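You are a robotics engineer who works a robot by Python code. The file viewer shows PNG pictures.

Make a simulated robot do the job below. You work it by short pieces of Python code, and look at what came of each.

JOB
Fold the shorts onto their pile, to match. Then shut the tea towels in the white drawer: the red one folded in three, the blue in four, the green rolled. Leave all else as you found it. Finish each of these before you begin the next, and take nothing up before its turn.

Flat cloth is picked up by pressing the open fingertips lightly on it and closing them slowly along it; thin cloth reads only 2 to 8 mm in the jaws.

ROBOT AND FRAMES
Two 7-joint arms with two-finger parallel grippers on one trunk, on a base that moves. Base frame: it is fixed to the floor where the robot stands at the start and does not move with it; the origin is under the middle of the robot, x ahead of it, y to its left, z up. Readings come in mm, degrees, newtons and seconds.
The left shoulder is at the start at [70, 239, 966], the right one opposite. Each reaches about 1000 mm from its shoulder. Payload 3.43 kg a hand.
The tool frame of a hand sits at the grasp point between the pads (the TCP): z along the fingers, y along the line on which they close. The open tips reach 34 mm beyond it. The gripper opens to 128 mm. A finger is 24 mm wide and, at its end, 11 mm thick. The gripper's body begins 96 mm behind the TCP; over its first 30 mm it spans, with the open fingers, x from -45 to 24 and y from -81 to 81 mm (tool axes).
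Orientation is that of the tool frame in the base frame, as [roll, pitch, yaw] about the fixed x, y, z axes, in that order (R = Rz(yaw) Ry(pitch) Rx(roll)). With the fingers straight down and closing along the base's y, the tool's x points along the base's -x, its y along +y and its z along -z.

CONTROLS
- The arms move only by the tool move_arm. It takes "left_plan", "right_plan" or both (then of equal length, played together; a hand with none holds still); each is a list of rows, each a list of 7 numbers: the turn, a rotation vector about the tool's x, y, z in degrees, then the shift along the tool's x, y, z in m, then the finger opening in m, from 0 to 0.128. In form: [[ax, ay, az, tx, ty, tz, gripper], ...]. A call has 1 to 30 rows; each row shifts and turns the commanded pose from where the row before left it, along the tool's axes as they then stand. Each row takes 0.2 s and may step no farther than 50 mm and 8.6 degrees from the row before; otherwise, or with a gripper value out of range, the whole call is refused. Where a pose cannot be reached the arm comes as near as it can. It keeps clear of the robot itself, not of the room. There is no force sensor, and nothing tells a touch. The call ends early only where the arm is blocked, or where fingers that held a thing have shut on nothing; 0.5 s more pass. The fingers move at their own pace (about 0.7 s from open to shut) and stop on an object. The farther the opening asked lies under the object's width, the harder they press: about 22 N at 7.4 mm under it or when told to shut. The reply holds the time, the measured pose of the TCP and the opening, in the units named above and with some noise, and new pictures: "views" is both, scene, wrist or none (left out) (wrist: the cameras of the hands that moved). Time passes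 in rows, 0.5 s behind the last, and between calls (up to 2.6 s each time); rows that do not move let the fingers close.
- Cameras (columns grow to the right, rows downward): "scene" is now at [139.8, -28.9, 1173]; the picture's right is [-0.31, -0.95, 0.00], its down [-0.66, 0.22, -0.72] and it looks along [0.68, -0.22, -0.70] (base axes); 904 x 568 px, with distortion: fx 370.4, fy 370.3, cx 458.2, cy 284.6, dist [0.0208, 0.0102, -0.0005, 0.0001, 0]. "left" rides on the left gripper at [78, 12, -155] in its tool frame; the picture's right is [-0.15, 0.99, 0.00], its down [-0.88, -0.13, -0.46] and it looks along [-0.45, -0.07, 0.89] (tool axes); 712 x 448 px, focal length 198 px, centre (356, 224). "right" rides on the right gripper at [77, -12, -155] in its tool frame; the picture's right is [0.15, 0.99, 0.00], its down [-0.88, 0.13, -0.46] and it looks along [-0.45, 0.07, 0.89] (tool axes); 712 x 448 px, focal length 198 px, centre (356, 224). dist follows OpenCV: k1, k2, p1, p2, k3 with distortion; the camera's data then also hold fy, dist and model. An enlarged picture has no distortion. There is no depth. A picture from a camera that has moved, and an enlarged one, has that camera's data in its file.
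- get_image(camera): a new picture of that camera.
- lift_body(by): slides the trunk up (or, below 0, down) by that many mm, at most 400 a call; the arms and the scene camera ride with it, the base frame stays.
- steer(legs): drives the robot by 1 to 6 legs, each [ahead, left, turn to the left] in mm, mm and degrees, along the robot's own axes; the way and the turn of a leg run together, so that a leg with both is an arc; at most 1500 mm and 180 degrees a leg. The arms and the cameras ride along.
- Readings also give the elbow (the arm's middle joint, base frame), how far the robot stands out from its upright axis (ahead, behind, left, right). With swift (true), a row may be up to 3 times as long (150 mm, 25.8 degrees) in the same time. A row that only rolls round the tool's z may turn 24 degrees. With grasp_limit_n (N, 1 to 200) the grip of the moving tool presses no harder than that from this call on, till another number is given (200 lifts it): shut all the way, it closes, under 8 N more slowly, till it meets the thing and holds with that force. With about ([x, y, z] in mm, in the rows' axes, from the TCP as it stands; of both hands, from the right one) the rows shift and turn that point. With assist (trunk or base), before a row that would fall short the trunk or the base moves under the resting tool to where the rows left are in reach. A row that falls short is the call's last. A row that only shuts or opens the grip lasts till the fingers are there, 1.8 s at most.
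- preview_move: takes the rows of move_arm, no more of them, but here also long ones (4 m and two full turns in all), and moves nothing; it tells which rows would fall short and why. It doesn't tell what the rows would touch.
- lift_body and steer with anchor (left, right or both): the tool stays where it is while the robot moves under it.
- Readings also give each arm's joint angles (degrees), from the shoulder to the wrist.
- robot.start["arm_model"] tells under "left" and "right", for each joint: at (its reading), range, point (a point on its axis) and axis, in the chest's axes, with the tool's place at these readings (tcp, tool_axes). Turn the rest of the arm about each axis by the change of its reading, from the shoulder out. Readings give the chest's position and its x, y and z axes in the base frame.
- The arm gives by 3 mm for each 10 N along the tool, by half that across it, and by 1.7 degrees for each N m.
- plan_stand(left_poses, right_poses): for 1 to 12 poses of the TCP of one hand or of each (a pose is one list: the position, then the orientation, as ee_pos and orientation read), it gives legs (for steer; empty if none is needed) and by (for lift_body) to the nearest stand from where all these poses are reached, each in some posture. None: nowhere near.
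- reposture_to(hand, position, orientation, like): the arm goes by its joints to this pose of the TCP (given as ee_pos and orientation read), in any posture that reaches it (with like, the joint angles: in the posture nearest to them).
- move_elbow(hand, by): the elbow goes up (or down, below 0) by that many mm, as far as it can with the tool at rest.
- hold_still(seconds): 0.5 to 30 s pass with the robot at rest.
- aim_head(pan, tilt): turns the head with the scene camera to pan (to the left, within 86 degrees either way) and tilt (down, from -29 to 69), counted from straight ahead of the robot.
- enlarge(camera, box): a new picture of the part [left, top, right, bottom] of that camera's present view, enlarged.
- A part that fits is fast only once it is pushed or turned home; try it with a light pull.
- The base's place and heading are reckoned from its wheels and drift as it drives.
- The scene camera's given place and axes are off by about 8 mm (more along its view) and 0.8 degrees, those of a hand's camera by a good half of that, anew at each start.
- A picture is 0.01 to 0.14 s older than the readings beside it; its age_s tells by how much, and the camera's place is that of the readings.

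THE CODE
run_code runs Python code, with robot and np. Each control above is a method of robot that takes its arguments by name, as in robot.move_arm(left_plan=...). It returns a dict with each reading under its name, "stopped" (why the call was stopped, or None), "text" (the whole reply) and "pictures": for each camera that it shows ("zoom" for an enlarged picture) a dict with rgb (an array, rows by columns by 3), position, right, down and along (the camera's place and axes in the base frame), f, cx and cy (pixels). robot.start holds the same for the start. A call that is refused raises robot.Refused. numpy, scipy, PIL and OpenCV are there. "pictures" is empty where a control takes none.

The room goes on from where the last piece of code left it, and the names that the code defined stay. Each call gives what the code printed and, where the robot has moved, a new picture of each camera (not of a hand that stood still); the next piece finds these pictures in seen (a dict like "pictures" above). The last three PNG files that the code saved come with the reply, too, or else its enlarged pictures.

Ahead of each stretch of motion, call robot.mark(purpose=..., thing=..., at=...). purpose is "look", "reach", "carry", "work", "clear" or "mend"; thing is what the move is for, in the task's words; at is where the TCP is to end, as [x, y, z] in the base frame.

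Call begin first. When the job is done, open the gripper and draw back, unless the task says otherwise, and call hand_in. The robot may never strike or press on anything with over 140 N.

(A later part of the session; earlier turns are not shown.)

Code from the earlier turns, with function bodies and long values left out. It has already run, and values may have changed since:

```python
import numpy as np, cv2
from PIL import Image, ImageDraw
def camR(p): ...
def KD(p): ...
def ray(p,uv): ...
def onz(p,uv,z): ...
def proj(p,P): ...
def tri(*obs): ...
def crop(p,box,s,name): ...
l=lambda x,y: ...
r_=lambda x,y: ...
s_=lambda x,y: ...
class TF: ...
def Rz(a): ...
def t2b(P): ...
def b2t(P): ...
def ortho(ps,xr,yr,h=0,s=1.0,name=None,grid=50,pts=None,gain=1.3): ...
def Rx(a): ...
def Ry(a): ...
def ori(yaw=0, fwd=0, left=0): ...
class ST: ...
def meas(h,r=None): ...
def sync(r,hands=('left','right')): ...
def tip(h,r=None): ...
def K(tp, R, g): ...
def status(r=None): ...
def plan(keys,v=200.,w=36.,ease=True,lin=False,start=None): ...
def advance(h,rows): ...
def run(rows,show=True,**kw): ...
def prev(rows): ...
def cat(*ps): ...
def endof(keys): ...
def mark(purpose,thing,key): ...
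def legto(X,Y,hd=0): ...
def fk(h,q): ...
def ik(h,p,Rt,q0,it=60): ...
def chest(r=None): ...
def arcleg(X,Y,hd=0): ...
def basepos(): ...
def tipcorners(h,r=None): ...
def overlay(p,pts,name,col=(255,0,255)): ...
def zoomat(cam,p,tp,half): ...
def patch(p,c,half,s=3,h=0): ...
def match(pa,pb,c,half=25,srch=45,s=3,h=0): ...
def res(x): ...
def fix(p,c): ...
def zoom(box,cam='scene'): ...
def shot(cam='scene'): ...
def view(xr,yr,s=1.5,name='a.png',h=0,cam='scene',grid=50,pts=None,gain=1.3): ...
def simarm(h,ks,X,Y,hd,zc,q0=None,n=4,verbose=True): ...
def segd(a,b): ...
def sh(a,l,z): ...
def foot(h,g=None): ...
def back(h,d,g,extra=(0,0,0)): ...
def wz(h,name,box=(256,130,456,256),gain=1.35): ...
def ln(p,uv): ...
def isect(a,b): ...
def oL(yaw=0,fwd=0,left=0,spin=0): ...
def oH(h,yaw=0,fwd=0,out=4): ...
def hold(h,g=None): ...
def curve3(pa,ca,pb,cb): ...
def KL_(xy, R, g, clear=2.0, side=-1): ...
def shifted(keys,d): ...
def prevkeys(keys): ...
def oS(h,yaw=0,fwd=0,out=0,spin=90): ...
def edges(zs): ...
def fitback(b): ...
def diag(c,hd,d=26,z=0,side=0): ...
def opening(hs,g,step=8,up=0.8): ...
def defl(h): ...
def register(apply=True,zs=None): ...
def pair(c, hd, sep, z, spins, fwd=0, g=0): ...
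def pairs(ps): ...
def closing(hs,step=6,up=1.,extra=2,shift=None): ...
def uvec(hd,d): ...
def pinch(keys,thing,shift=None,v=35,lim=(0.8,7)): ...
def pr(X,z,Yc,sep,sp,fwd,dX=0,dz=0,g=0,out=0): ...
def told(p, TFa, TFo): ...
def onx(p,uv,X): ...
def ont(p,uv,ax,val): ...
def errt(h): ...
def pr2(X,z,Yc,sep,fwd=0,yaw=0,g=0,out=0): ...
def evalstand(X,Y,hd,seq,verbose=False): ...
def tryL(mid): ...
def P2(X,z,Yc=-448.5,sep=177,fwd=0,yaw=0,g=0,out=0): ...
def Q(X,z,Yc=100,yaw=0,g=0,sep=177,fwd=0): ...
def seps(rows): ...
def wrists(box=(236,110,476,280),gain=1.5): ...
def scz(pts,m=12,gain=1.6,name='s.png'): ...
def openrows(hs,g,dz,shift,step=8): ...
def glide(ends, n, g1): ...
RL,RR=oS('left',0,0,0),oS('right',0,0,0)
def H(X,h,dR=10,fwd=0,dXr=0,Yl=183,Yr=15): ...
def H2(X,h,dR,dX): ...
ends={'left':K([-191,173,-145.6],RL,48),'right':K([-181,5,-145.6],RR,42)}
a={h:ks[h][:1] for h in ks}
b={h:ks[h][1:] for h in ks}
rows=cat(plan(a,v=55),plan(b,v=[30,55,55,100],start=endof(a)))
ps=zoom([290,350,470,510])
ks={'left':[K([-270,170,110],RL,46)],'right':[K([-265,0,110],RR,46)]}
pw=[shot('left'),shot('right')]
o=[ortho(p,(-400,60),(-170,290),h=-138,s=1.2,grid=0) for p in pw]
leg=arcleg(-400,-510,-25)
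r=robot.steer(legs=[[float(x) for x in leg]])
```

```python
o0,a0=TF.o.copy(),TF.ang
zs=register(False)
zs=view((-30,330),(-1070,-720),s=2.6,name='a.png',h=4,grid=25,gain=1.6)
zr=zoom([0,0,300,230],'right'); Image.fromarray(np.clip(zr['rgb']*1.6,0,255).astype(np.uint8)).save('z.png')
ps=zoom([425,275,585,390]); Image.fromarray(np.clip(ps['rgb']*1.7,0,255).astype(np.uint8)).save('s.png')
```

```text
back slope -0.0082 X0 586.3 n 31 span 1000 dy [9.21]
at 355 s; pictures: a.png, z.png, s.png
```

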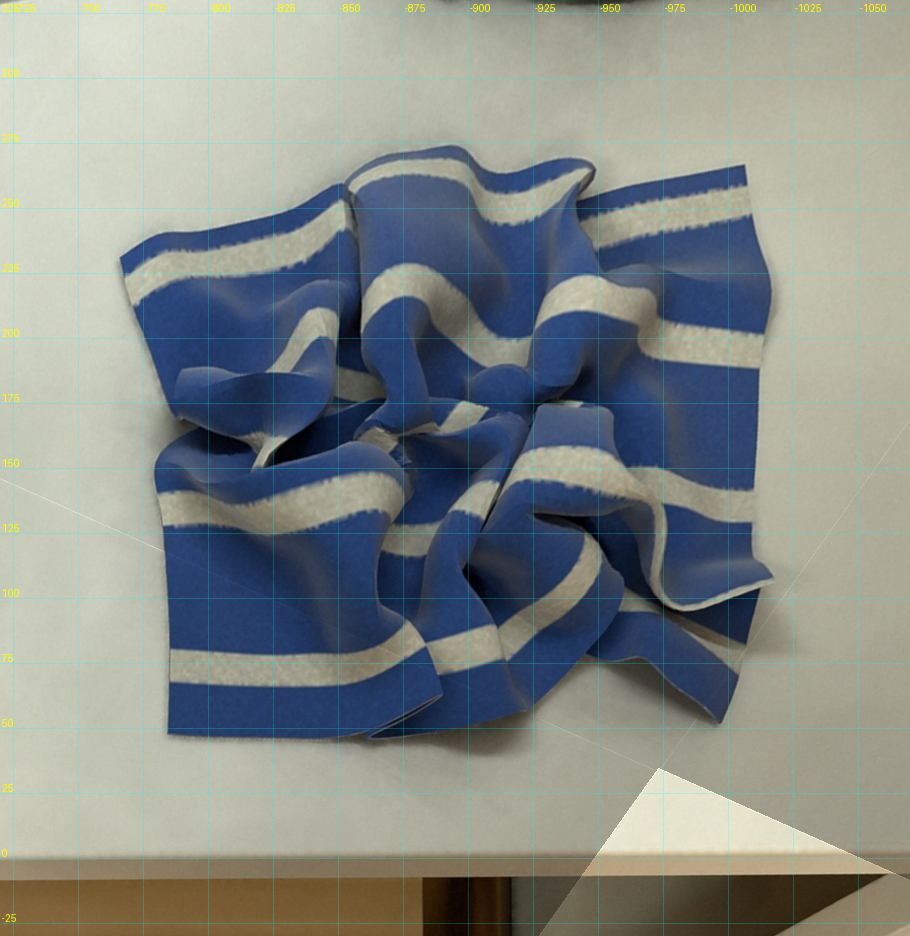

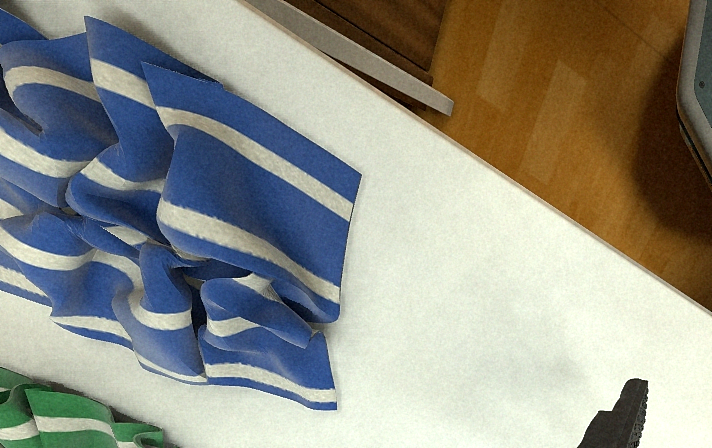

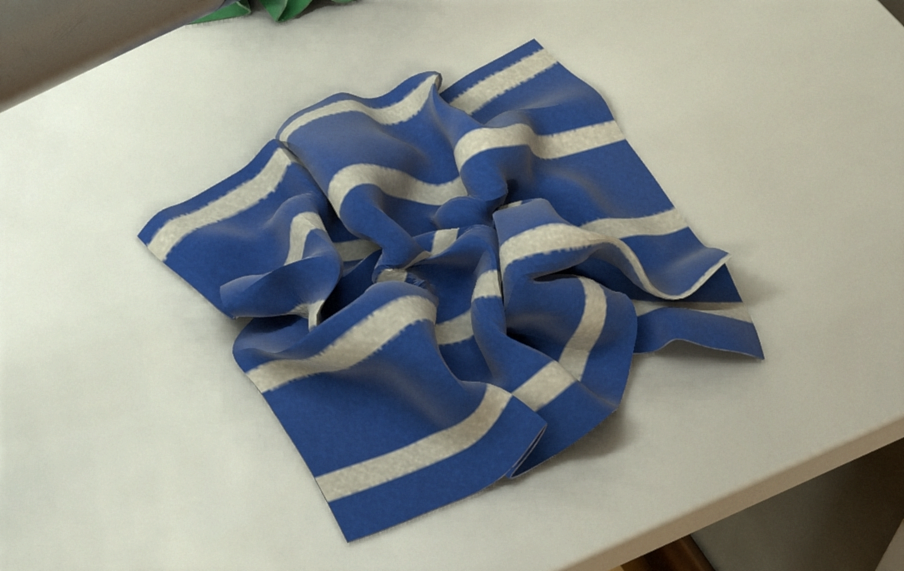

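```python
zs=register(True); print(TF.o-o0,TF.ang-a0,basepos())
for obs in ([(zr,(362,175)),(ps,(347,542))],[(zr,(338,409)),(ps,(137,238))]):
    X,e=tri(*obs); print(b2t(X),e)
cN=ont(ps,(347,542),2,2)[:2]; cF=ont(ps,(137,238),2,2)[:2]; print(cN,cF,ont(ps,(250,377),2,3),ont(ps,(235,318),2,3),ont(ps,(277,140),2,3))
def edgegrip(h,corner,yaw,inset,g,on=7,z=0,out=0,fwd=0):
    # yaw: heading into the cloth; the grip sits `inset` from the side edge, the outer pad `on` mm inside the edge
    s=-1 if h=='left' else 1
    c=np.array(corner[:2])+uvec(yaw+90,s*inset)+uvec(yaw,on+g/2)
    return K([c[0],c[1],z],oS(h,yaw,fwd,out),g)
kl=lambda z:edgegrip('left',cF,-71,28,46,z=z,out=3); kr=lambda z:edgegrip('right',cN,-88,28,46,z=z,out=3)
ks={'left':[kl(55),kl(28)],'right':[kr(55),kr(28)]}
rows=plan(ks,v=[220,70]); prev(rows)
bp=basepos(); a=simarm('left',ks['left'],*bp[0],bp[1],1248); b=simarm('right',ks['right'],*bp[0],bp[1],1248); print([round(segd(x,y)) for x,y in zip(a,b)],seps(rows))
```

```text
back slope -0.0084 X0 586.2 n 31 span 1000 dy [9.27]
back slope -0.0017 X0 589.9 n 30 span 875 dy [0.15]
[-2.47  5.88] 0.4527372651130577 (array([-398.93, -509.71]), np.float64(-24.910817703550997))
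[  48.13 -790.81    0.51] [0.6, 0.6]
[ 229.4  -772.47    2.59] [0.3, 0.3]
[  46.81 -790.01] [ 229.54 -772.7 ] [ 136.21 -787.79    3.  ] [ 167.85 -795.24    3.  ] [ 256.55 -859.97    3.  ]
16 rows: every row is in reach
left tip [ 213. -810.   55.] err 0 q [ 72.   6. -84.  62.  76. -85. -81.] elb [ 140. -481.  363.] wr [ 226. -806.  325.]
left tip [ 213. -810.   28.] err 0 q [ 70.   5. -85.  59.  75. -82. -82.] elb [ 133. -485.  349.] wr [ 226. -806.  298.]
right tip [  76. -819.   55.] err 0 q [  86.   24. -112.  103.   79.  -66.   55.] elb [ -139. -1059.   455.] wr [  62. -820.  325.]
right tip [  76. -819.   28.] err 0 q [  84.   24. -113.  101.   77.  -65.   55.] elb [ -137. -1055.   438.] wr [  62. -820.  298.]
[159, 159] (np.float64(137.3), np.float64(167.4))
at 355 s; pictures: scene, 852_zoom.png, 853_zoom.png, 854_zoom.png
```

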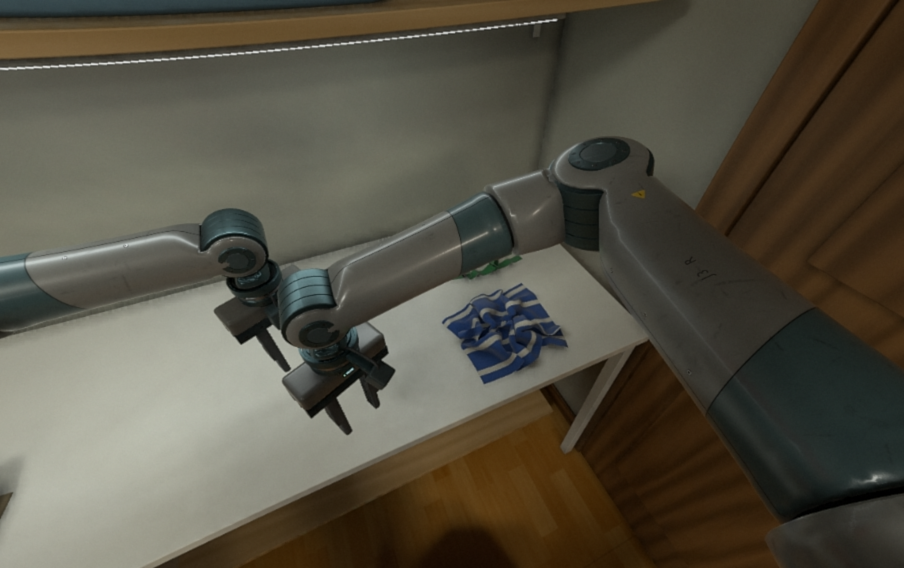

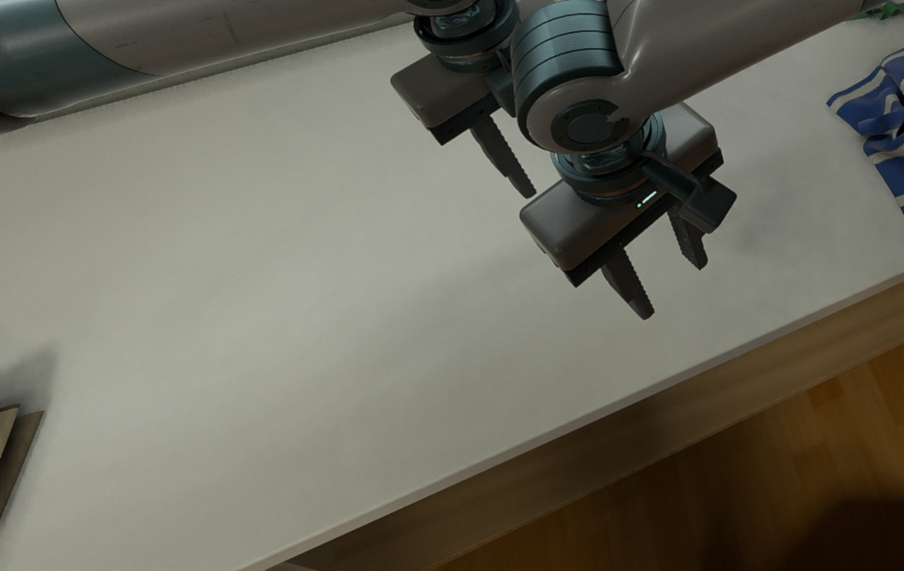

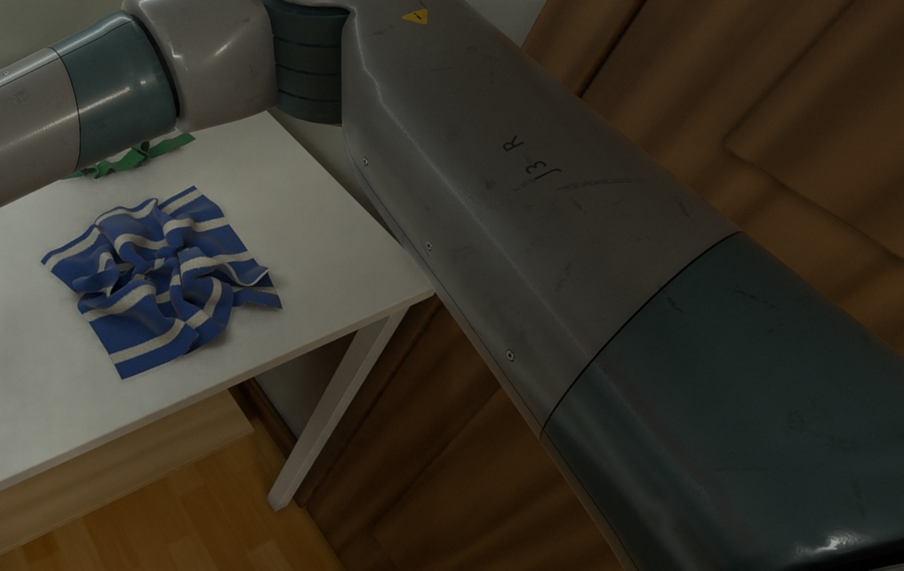

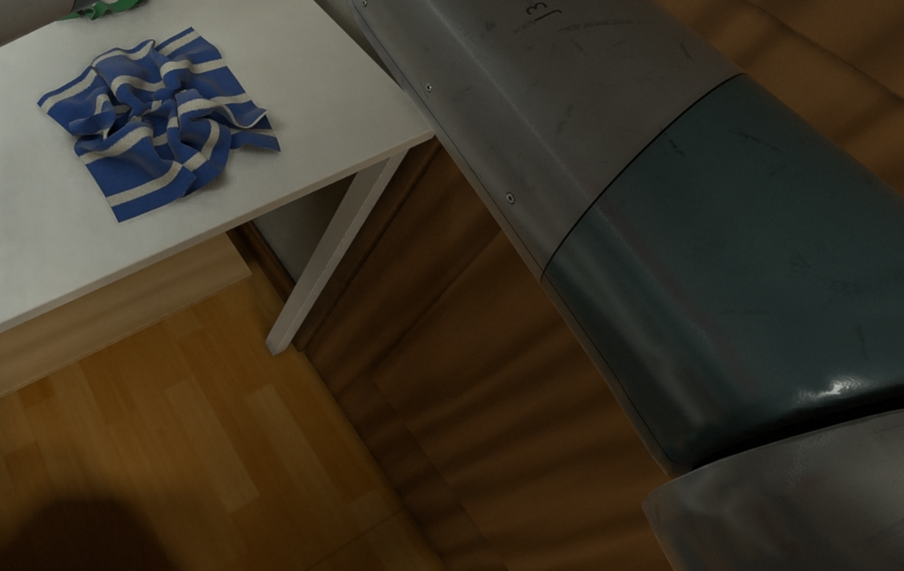

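```python
mark('reach','blue tea towel',ks['left'][-1]); run(rows)
def fingers(p,h,key,name,gain=1.6,zf=2.):
    # draw where the fingertips of `key` will land
    im=Image.fromarray(np.clip(p['rgb']*gain,0,255).astype(np.uint8)); dr=ImageDraw.Draw(im)
    t=key[0]+34*key[1][:,2]; R=key[1]
    for s in(-1,1):
        c=[t+R@np.array([x,s*(key[2]/2+y),0]) for x,y in((-12,0),(12,0),(12,11),(-12,11),(-12,0))]
        dr.line([tuple(u) for u in proj(p,np.array(c))],fill=(255,255,0),width=1)
    im.save(name)
zl=zoom([256,110,456,250],'left'); fingers(zl,'left',kl(3),'w.png'); zr=zoom([256,110,456,250],'right'); fingers(zr,'right',kr(3),'z.png')
```

```text
t 359.3 stopped None base [121.2, -579.1, -43.7] chest z 1248.1
left tip [ 213.41 -811.2    27.45] dir [-0.05, -0.02, -1.0] g 44.8 err [ 0.34 -1.21 -0.55] elb [ 137.89 -480.23  347.  ] q [ 70.    5.9 -83.9  61.8  73.6 -83.4 -80.6]
right tip [  75.89 -819.23   27.64] dir [0.05, 0.01, -1.0] g 45.8 err [ 0.06 -0.37 -0.35] elb [ -135.86 -1060.32   435.  ] q [  83.8   24.6 -112.1  103.1   75.5  -65.7   56.2]
at 359 s; pictures: scene, right, left, w.png, z.png
```

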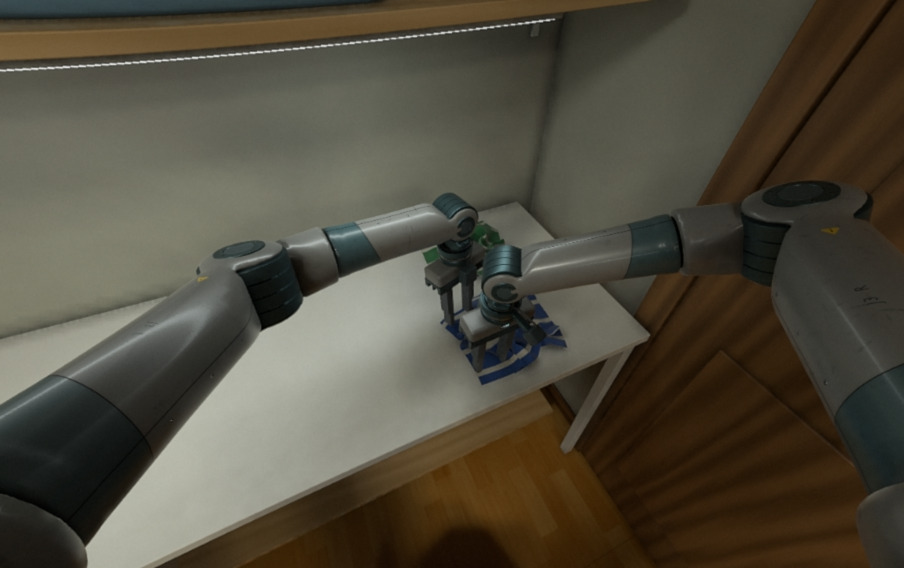

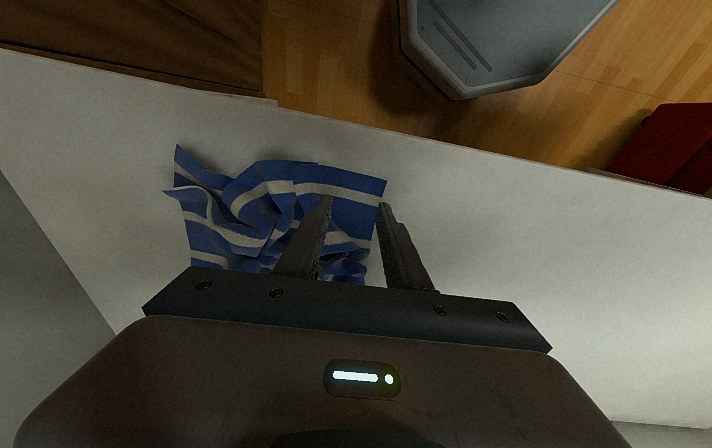

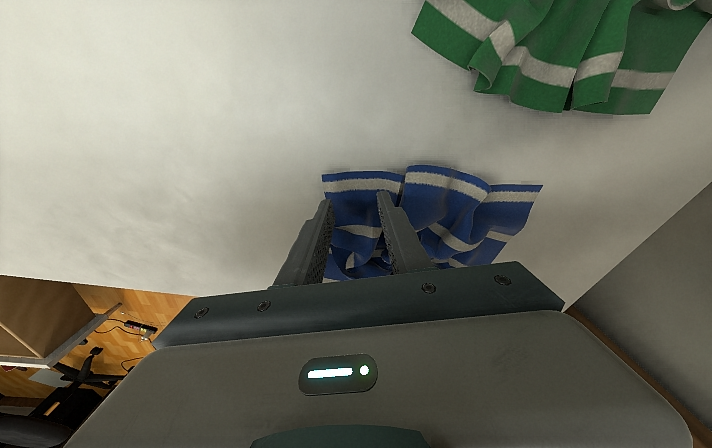

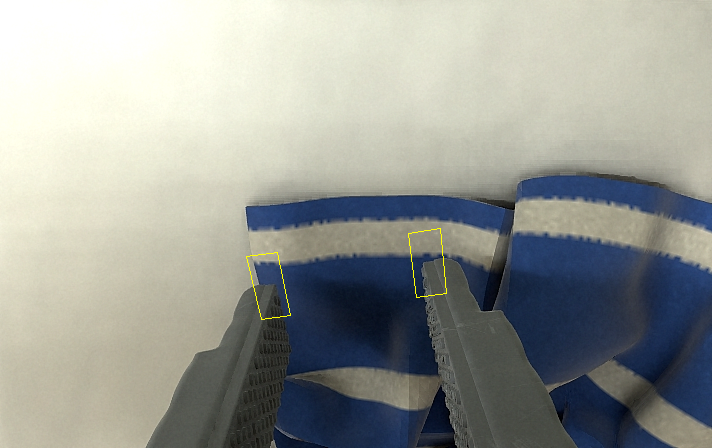

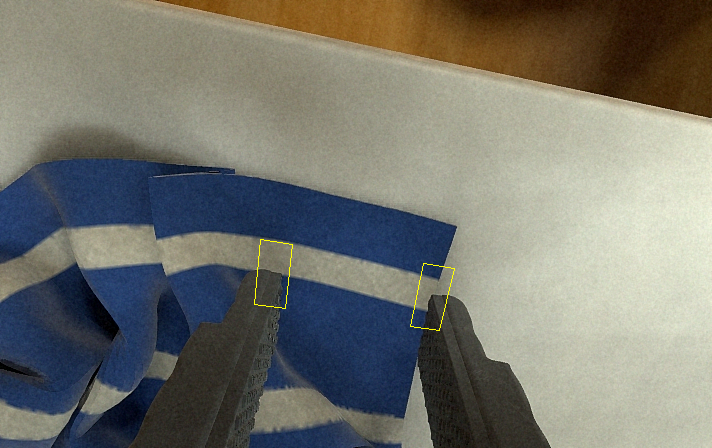

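```python
ks={'left':[edgegrip('left',cF,-71,28,46,on=7,z=0.3,out=3)],'right':[edgegrip('right',cN,-88,28,46,on=9,z=0.3,out=3)]}
mark('reach','blue tea towel',ks['left'][-1]); run(plan(ks,v=35),show=False); d=[defl('left'),defl('right')]; print(d)
if all(1.5<x<6 for x in d):
    ends={'left':edgegrip('left',cF,-71,28,46,on=13,z=1.3,out=3),'right':edgegrip('right',cN,-88,28,46,on=15,z=1.3,out=3)}
    rows=glide(ends,8,0.)
    for h in rows: rows[h]+=[[0,0,0,0,0,-0.0003,0.]]*2
    mark('work','blue tea towel',ends['left']); run(rows); print(defl('left'),defl('right'))
zl,zr=wrists((266,130,446,243),1.7)
```

```text
[np.float64(3.146595818344508), np.float64(4.0465958183444855)]
t 368.7 stopped None base [121.2, -579.1, -43.7] chest z 1248.2
left tip [ 215.74 -816.      3.54] dir [-0.04, -0.01, -1.0] g 2.4 err [ 0.59 -0.51  1.65] elb [ 128.16 -492.    335.  ] q [ 68.4   3.9 -84.4  57.2  72.1 -81.5 -82.9]
right tip [  77.09 -825.64    4.55] dir [0.05, 0.01, -1.0] g 6.3 err [1.3  0.88 2.65] elb [ -138.08 -1060.02   419.  ] q [  81.5   24.7 -112.4  100.7   73.7  -64.2   54.8]
1.647418097491709 2.647418097491709
at 369 s; pictures: scene, right, left, w.png, z.png
```

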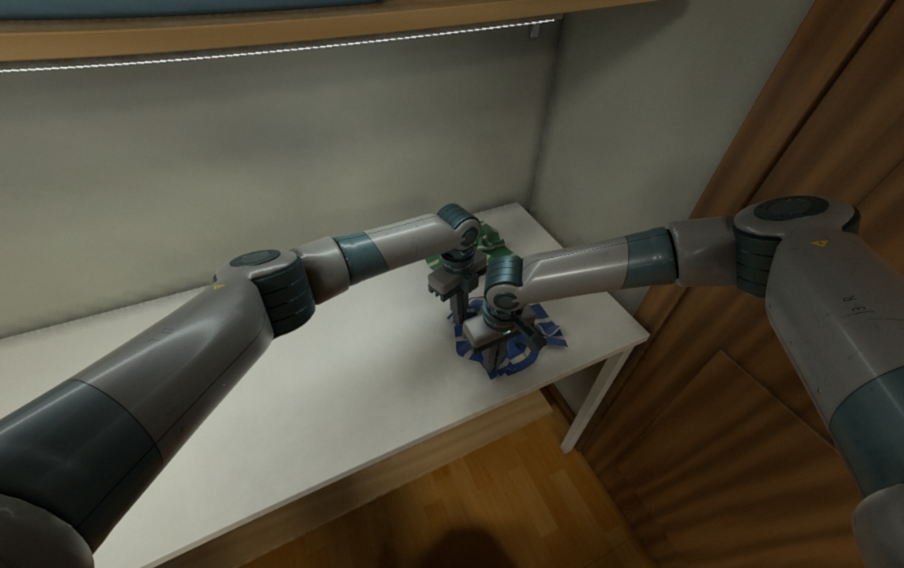

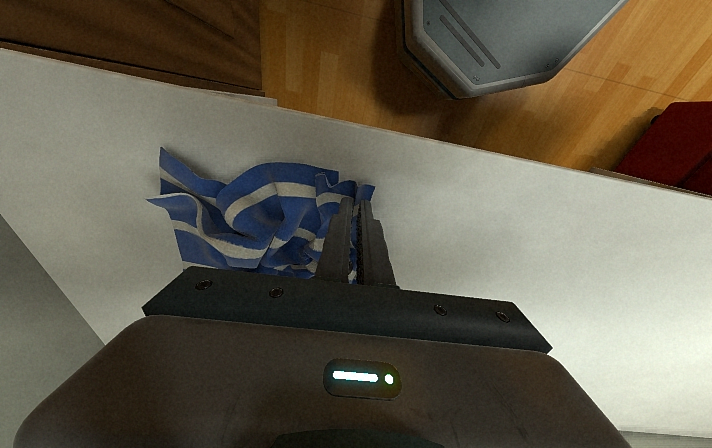

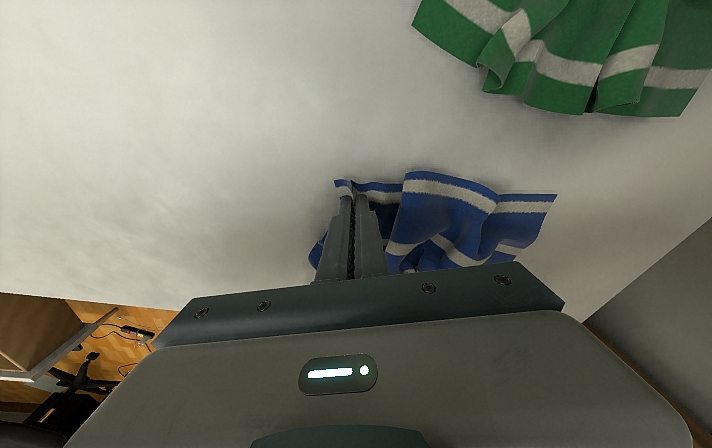

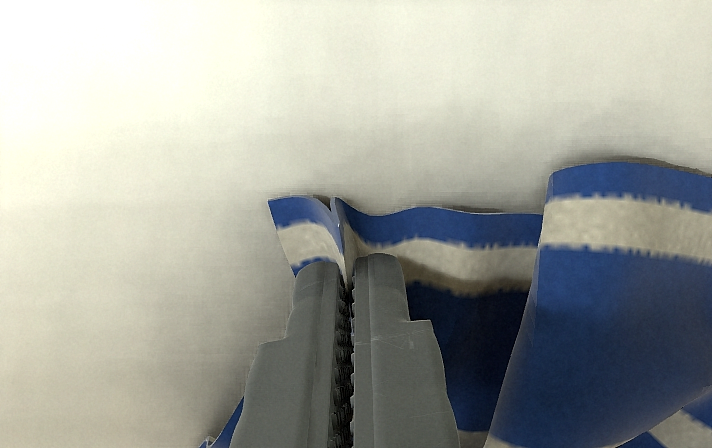

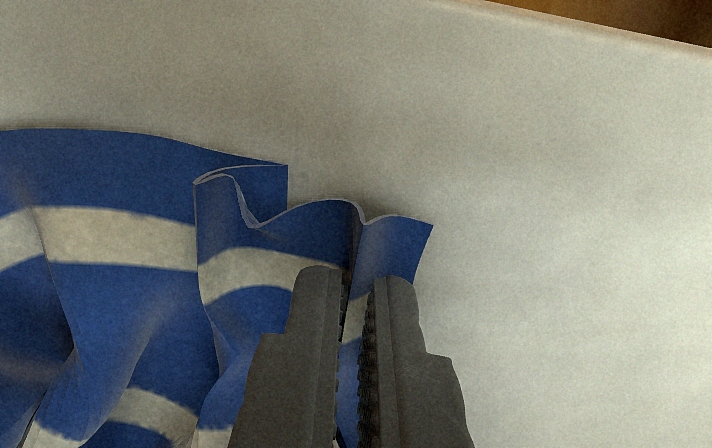

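```python
ks={'left':[K([216,-812,22],oS('left',-75,0,2),0),K([232,-770,55],oS('left',-82,0,0),0)],'right':[K([76,-821,22],oS('right',-87,0,2),0),K([66,-780,55],oS('right',-86,0,0),0)]}
mark('carry','blue tea towel',ks['left'][-1])
try: run(plan(ks,v=[35,70]))
except RuntimeError as e: print(e)
zl,zr=wrists((266,130,446,243),1.7)
```

```text
t 371.1 stopped None base [121.2, -579.1, -43.7] chest z 1247.3
left tip [ 232.78 -770.49   54.  ] dir [-0.01, 0.0, -1.0] g 2.4 err [ 0.73 -0.86 -1.  ] elb [ 159.14 -440.26  366.  ] q [ 72.8  12.  -85.7  70.5  73.9 -85.1 -88.8]
right tip [  66.27 -779.87   55.  ] dir [0.0, 0.0, -1.0] g 2.4 err [ 0.21 -0.06  0.  ] elb [ -115.11 -1040.58   449.  ] q [  85.9   20.9 -110.5  105.1   79.8  -69.7   58. ]
at 371 s; pictures: scene, right, left, w.png, z.png
```

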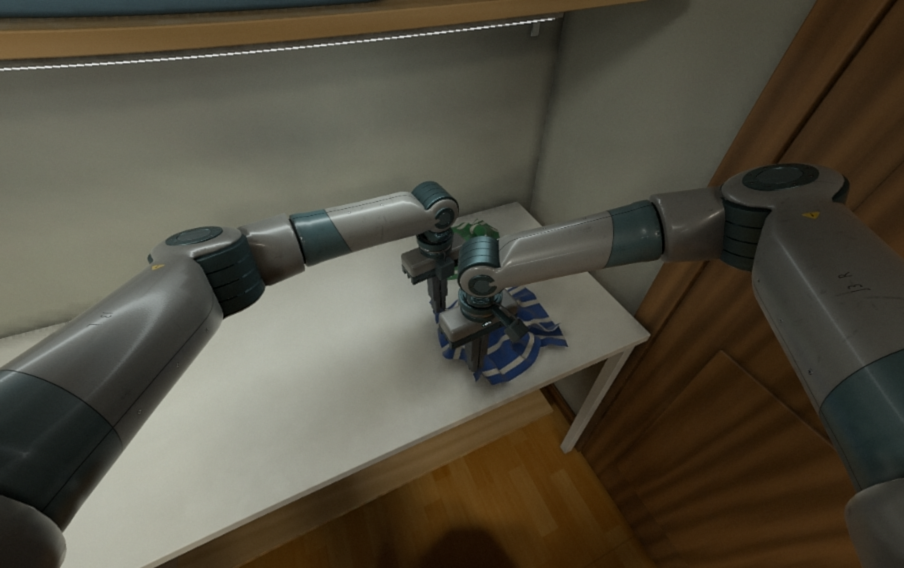

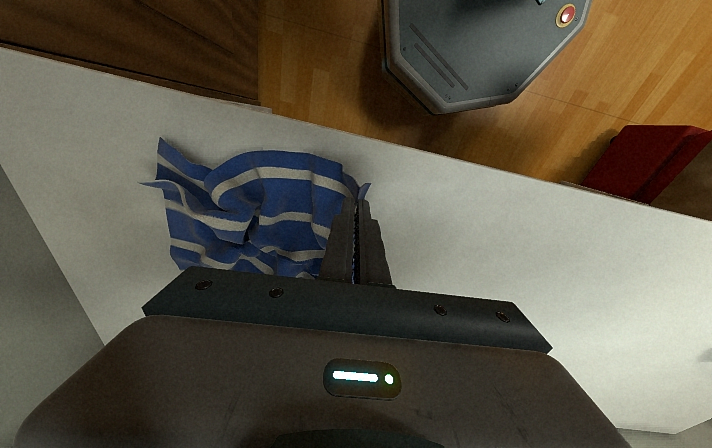

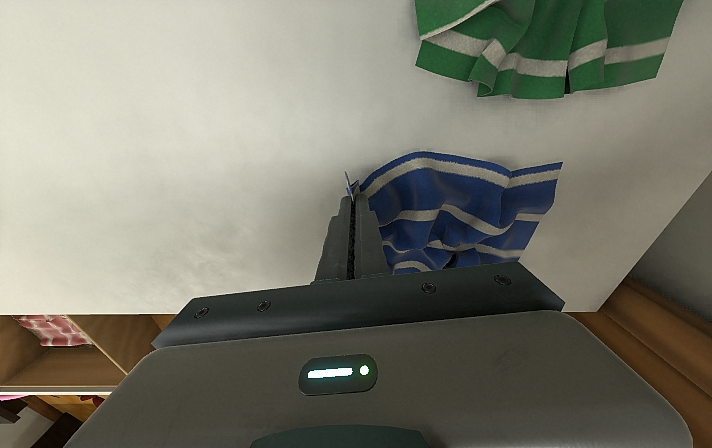

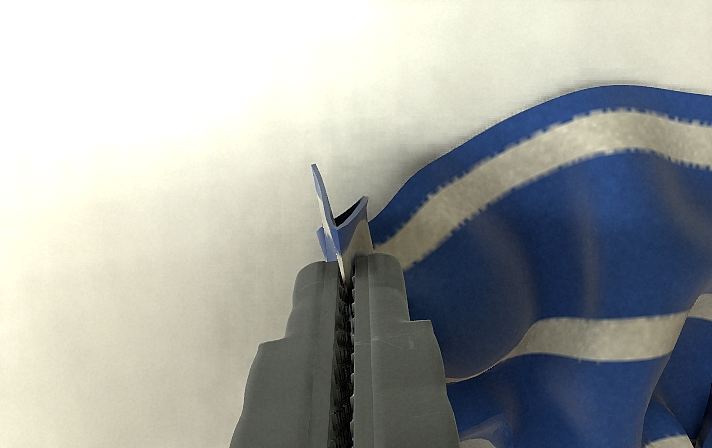

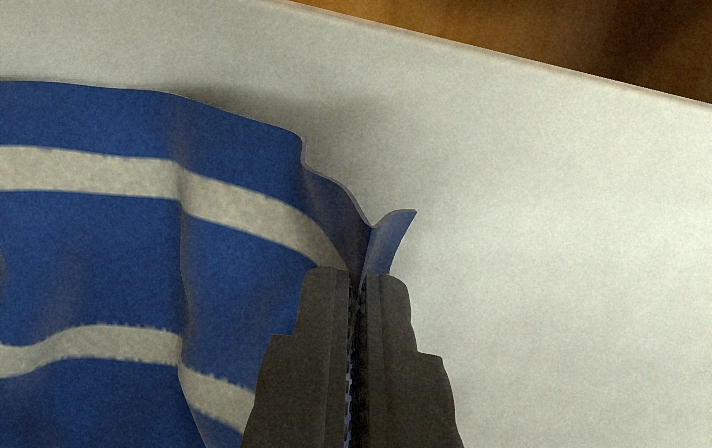

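```python
def G(X,Y,z,yaw,sep,fwd=0,dz=0,g=0,out=0,dx=0):
    u=Rz(yaw)@np.array([0,sep/2,0]); c=np.array([X,Y,z],float); f=Rz(yaw)@np.array([dx,0,0])
    return K(c+u,oS('left',yaw,fwd,out),g),K(c-u+f+[0,0,dz],oS('right',yaw,fwd,out),g)
ks=pairs([G(135,-735,130,-78,200),G(65,-690,255,-55,212,-3),G(5,-650,365,-22,214,-9),G(-42,-625,392,0,214,-14)])
rows=plan(ks,v=140,w=30); r=prev(rows); print(seps(rows))
bp=basepos(); a=simarm('left',ks['left'],*bp[0],bp[1],1248); b=simarm('right',ks['right'],*bp[0],bp[1],1248)
```

```text
21 rows: every row is in reach
(np.float64(170.9), np.float64(216.9))
left tip [ 233. -714.  130.] err 0 q [ 77.  21. -83.  83.  78. -91. -82.] elb [ 178. -380.  402.] wr [ 233. -714.  400.]
left tip [ 152. -629.  255.] err 0 q [  84.   30.  -76.  107.   90. -104.  -44.] elb [ 191. -311.  456.] wr [ 160. -641.  525.]
left tip [  45. -551.  365.] err 0 q [  93.   36.  -69.  123.  115. -107.    5.] elb [ 187. -264.  522.] wr [  84. -567.  632.]
left tip [ -42. -518.  392.] err 0 q [ 98.  40. -67. 134. 127. -97.  36.] elb [ 178. -234.  555.] wr [  23. -518.  654.]
right tip [  37. -756.  130.] err 0 q [  92.   21. -108.  113.   85.  -74.   55.] elb [ -119. -1040.   497.] wr [  37. -756.  400.]
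right tip [ -22. -751.  255.] err 0 q [103.  27. -99. 124. 100. -79.  35.] elb [ -155. -1065.   574.] wr [ -14. -762.  525.]
right tip [ -35. -749.  365.] err 0 q [108.  26. -89. 116. 118. -91.  -2.] elb [ -164. -1058.   617.] wr [   4. -765.  632.]
right tip [ -42. -732.  392.] err 0 q [108.  21. -85. 111. 123. -99. -21.] elb [ -136. -1029.   621.] wr [  23. -732.  654.]
at 371 s; pictures: scene
```

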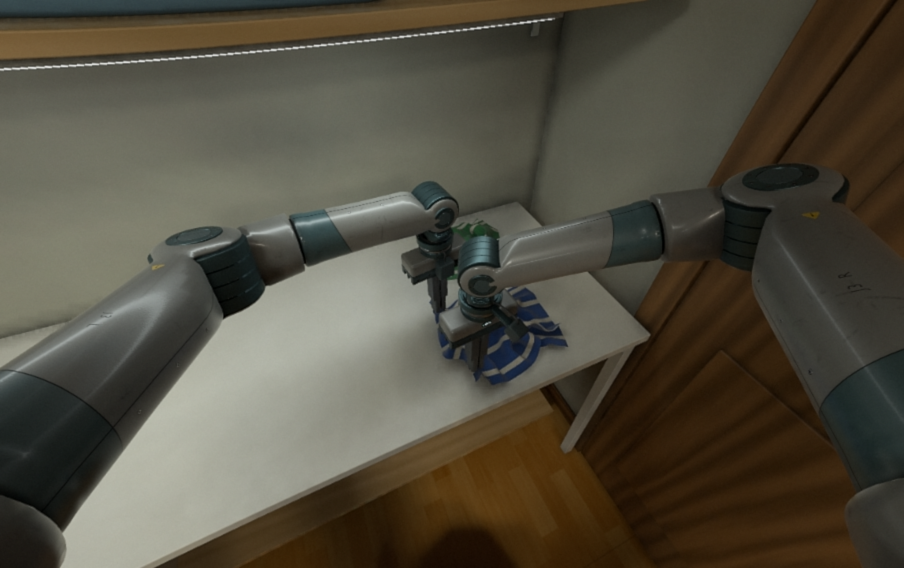

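```python
mark('carry','blue tea towel',G(-42,-590,392,0,214)[0])
r=robot.steer(legs=[[float(x) for x in arcleg(-450,-490,-15)]]); sync(r); status(r); bp=basepos(); print(bp)
c=(tip('left')+tip('right'))/2
ks=pairs([G(c[0]-15,c[1]+15,135,-66,200),G(55,-620,258,-46,212,0),G(-5,-600,362,-19,214,0),G(-45,-590,392,0,214,-4)])
rows=plan(ks,v=140,w=30); r=prev(rows); print(seps(rows))
a=simarm('left',ks['left'],*bp[0],bp[1],1248); b=simarm('right',ks['right'],*bp[0],bp[1],1248)
if 'every row' in r['text'] and max(p[3][0] for p in a)<140 and min(p[3][1] for p in b)>-1110:
    run(rows); zl,zr=wrists((256,100,456,240),1.7); ps=scz([[-80,-760,0],[-80,-420,0],[0,-760,420],[0,-420,420]])
```

```text
t 373.2 stopped None base [77.7, -545.3, -33.2] chest z 1247.3
left tip [ 216.47 -634.95   54.3 ] dir [0.0, 0.0, -1.0] g 2.4 err [0. 0. 0.] elb [  86.31 -322.44  366.  ] q [ 72.8  12.  -85.8  70.9  73.6 -85.  -88.4]
right tip [  54.58 -673.87   54.8 ] dir [0.0, 0.0, -1.0] g 2.4 err [0. 0. 0.] elb [ -77.34 -962.24  449.  ] q [  85.9   20.9 -110.5  105.1   79.8  -69.7   58.1]
(array([-451.06, -491.85]), np.float64(-14.410817703550997))
19 rows: every row is in reach
(np.float64(171.7), np.float64(214.1))
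left tip [ 212. -599.  135.] err 0 q [ 77.  18. -83.  79.  78. -91. -81.] elb [  94. -282.  405.] wr [ 212. -599.  405.]
left tip [ 131. -546.  258.] err 0 q [  84.   26.  -76.  103.   87. -102.  -46.] elb [  97. -217.  457.] wr [ 131. -546.  528.]
left tip [  30. -499.  362.] err 0 q [  92.   30.  -69.  120.  104. -108.   -2.] elb [  92. -186.  520.] wr [  30. -499.  632.]
left tip [ -45. -483.  392.] err 0 q [  98.   31.  -68.  128.  116. -104.   27.] elb [  87. -182.  556.] wr [ -26. -483.  661.]
right tip [  29. -680.  135.] err 0 q [  93.   24. -108.  112.   86.  -74.   50.] elb [ -91. -981.  502.] wr [  29. -680.  405.]
right tip [ -21. -694.  258.] err 0 q [ 104.   30. -101.  123.   99.  -80.   33.] elb [ -126. -1011.   582.] wr [ -21. -694.  528.]
right tip [ -40. -701.  362.] err 0 q [112.  32. -92. 123. 111. -88.   5.] elb [ -153. -1020.   633.] wr [ -40. -701.  632.]
right tip [ -45. -697.  392.] err 0 q [112.  31. -88. 118. 117. -93. -16.] elb [ -147. -1012.   636.] wr [ -26. -697.  661.]
t 377.7 stopped None base [77.7, -545.4, -33.2] chest z 1247.6
left tip [ -44.58 -482.48  391.9 ] dir [-0.07, 0.0, -1.0] g 2.4 err [ 0.69  0.18 -0.12] elb [  79.35 -168.47  598.  ] q [105.4  32.7 -75.7 129.  118.4 -97.2  24.6]
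right tip [ -44.1  -696.63  391.68] dir [-0.07, 0.0, -1.0] g 2.4 err [ 0.91  0.07 -0.32] elb [ -143.75 -1012.3    634.  ] q [111.7  30.5 -86.9 119.6 116.8 -93.8 -14. ]
at 380 s; pictures: scene, right, left, w.png, z.png, s.png
```

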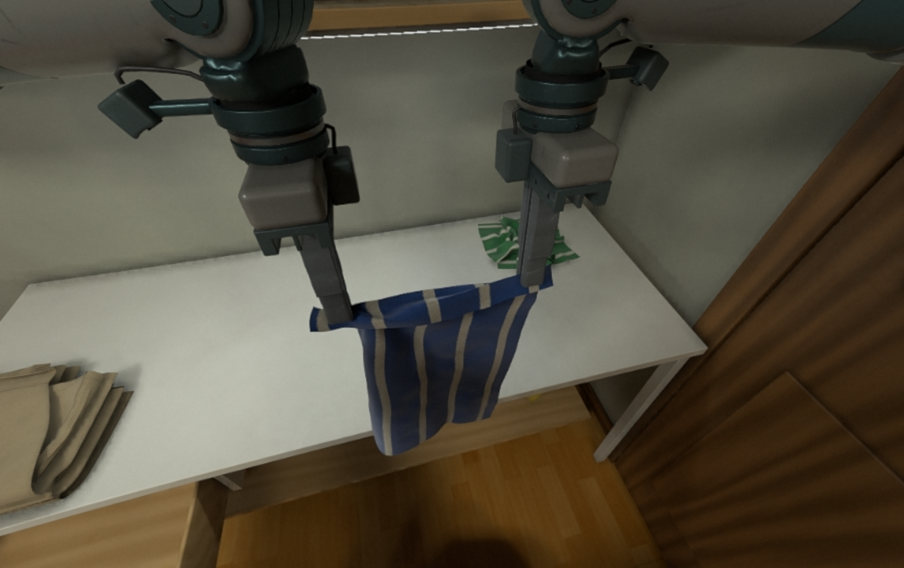

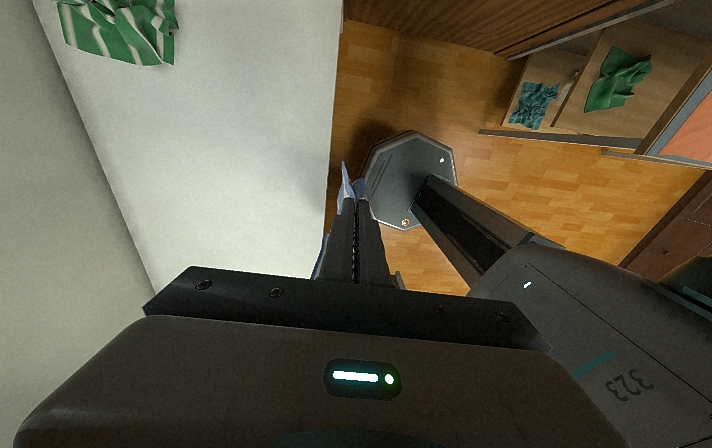

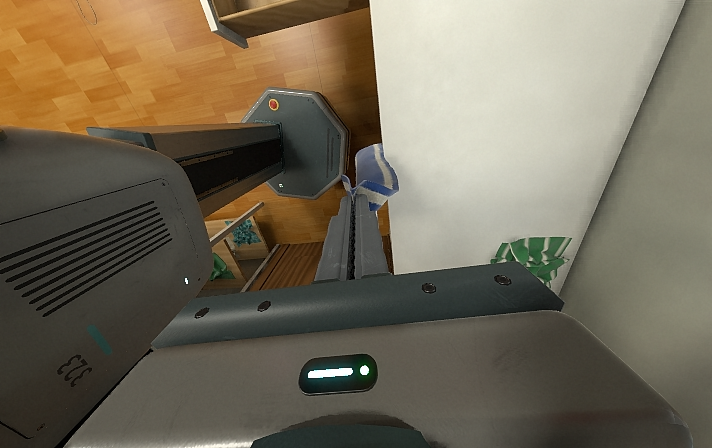

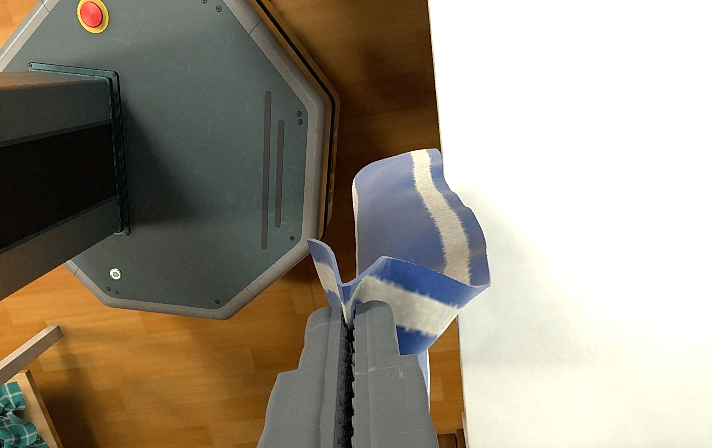

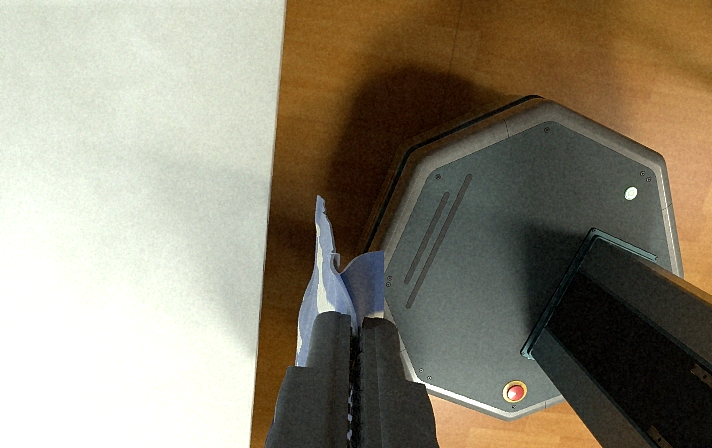

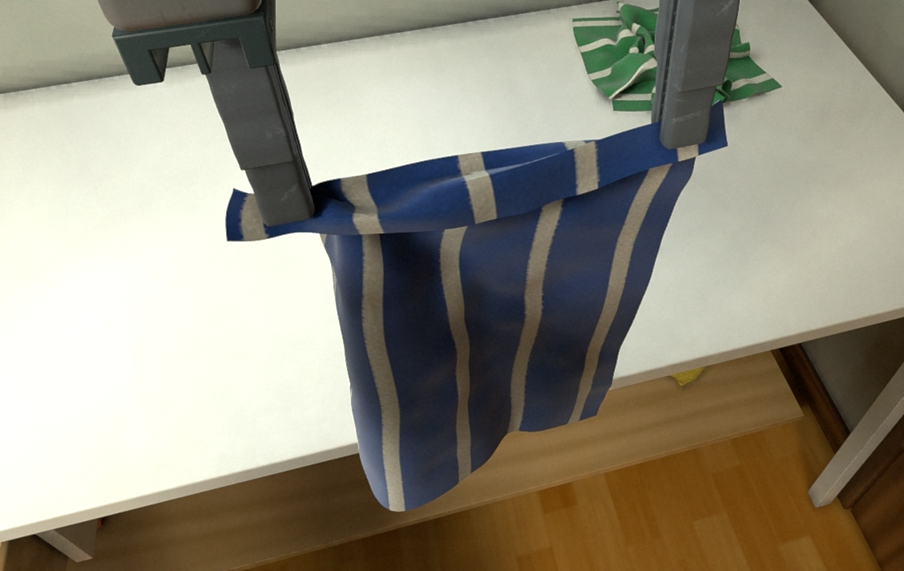

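```python
X,e=tri((zr,(319,196)),(ps,(597,415))); print('R hem',b2t(X),e)
for z in (40,20): print(z,[ont(zl,uv,2,z).round() for uv in((440,150),(418,151),(375,165),(355,182))],[ont(ps,uv,2,z).round() for uv in((398,511),(465,477),(517,431),(578,420),(597,415),(375,492))])
X,e=tri((zl,(308,240)),(ps,(228,240))); print('L top corner',b2t(X),e)
X,e=tri((zr,(384,252)),(ps,(728,146))); print('R top corner',b2t(X),e)
zl=zoom([335,130,425,220],'left'); Image.fromarray(np.clip(zl['rgb']*1.3,0,255).astype(np.uint8)).save('w.png')
```

```text
R hem [ -42.54 -677.52   25.16] [2.6, 2.6]
40 [array([  -3., -474.,   40.]), array([ -20., -472.,   40.]), array([ -55., -478.,   40.]), array([ -73., -488.,   40.])] [array([ -83., -490.,   40.]), array([ -70., -548.,   40.]), array([ -43., -600.,   40.]), array([ -47., -655.,   40.]), array([ -47., -673.,   40.]), array([ -64., -474.,   40.])]
20 [array([  -2., -476.,   20.]), array([ -20., -474.,   20.]), array([ -57., -480.,   20.]), array([ -76., -491.,   20.])] [array([ -76., -489.,   20.]), array([ -63., -549.,   20.]), array([ -35., -602.,   20.]), array([ -39., -658.,   20.]), array([ -39., -677.,   20.]), array([ -56., -472.,   20.])]
L top corner [ -54.77 -450.73  385.73] [0.6, 0.6]
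R top corner [ -53.28 -724.94  380.87] [0.2, 0.2]
at 383 s; pictures: w.png
```

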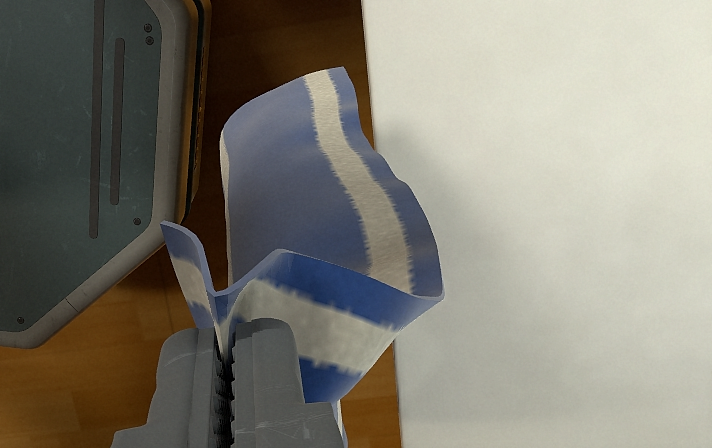

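```python
dz=8
a=pairs([G(-66,-588,352,16,214,-10,dz),G(-52,-594,322,17,214,-10,dz),G(0,-610,316,9,214,-4,dz),G(55,-615,312,0,214,2,dz)])
rows=plan(a,v=[70,60,55,60],w=25); r=prev(rows); print(seps(rows))
if 'every row' in r['text']:
    mark('work','blue tea towel',a['left'][-1]); run(rows)
    zl,zr=wrists((256,100,456,240),1.4); ps=scz([[-80,-780,-60],[-80,-420,-60],[60,-780,330],[60,-420,330]])
```

```text
20 rows: every row is in reach
(np.float64(211.2), np.float64(214.5))
t 387.5 stopped None base [77.7, -545.4, -33.2] chest z 1247.9
left tip [  55.29 -507.72  311.82] dir [0.03, -0.0, -1.0] g 2.4 err [ 0.44  0.21 -0.18] elb [  90.45 -173.15  550.  ] q [ 98.6  32.6 -84.7 121.2  99.3 -95.1  13.7]
right tip [  54.93 -721.6   319.32] dir [0.03, 0.0, -1.0] g 2.4 err [ 0.06  0.4  -0.68] elb [ -124.76 -1015.34   580.  ] q [103.5  30.2 -91.4 110.9 100.8 -90.  -23.9]
at 388 s; pictures: scene, right, left, w.png, z.png, s.png
```

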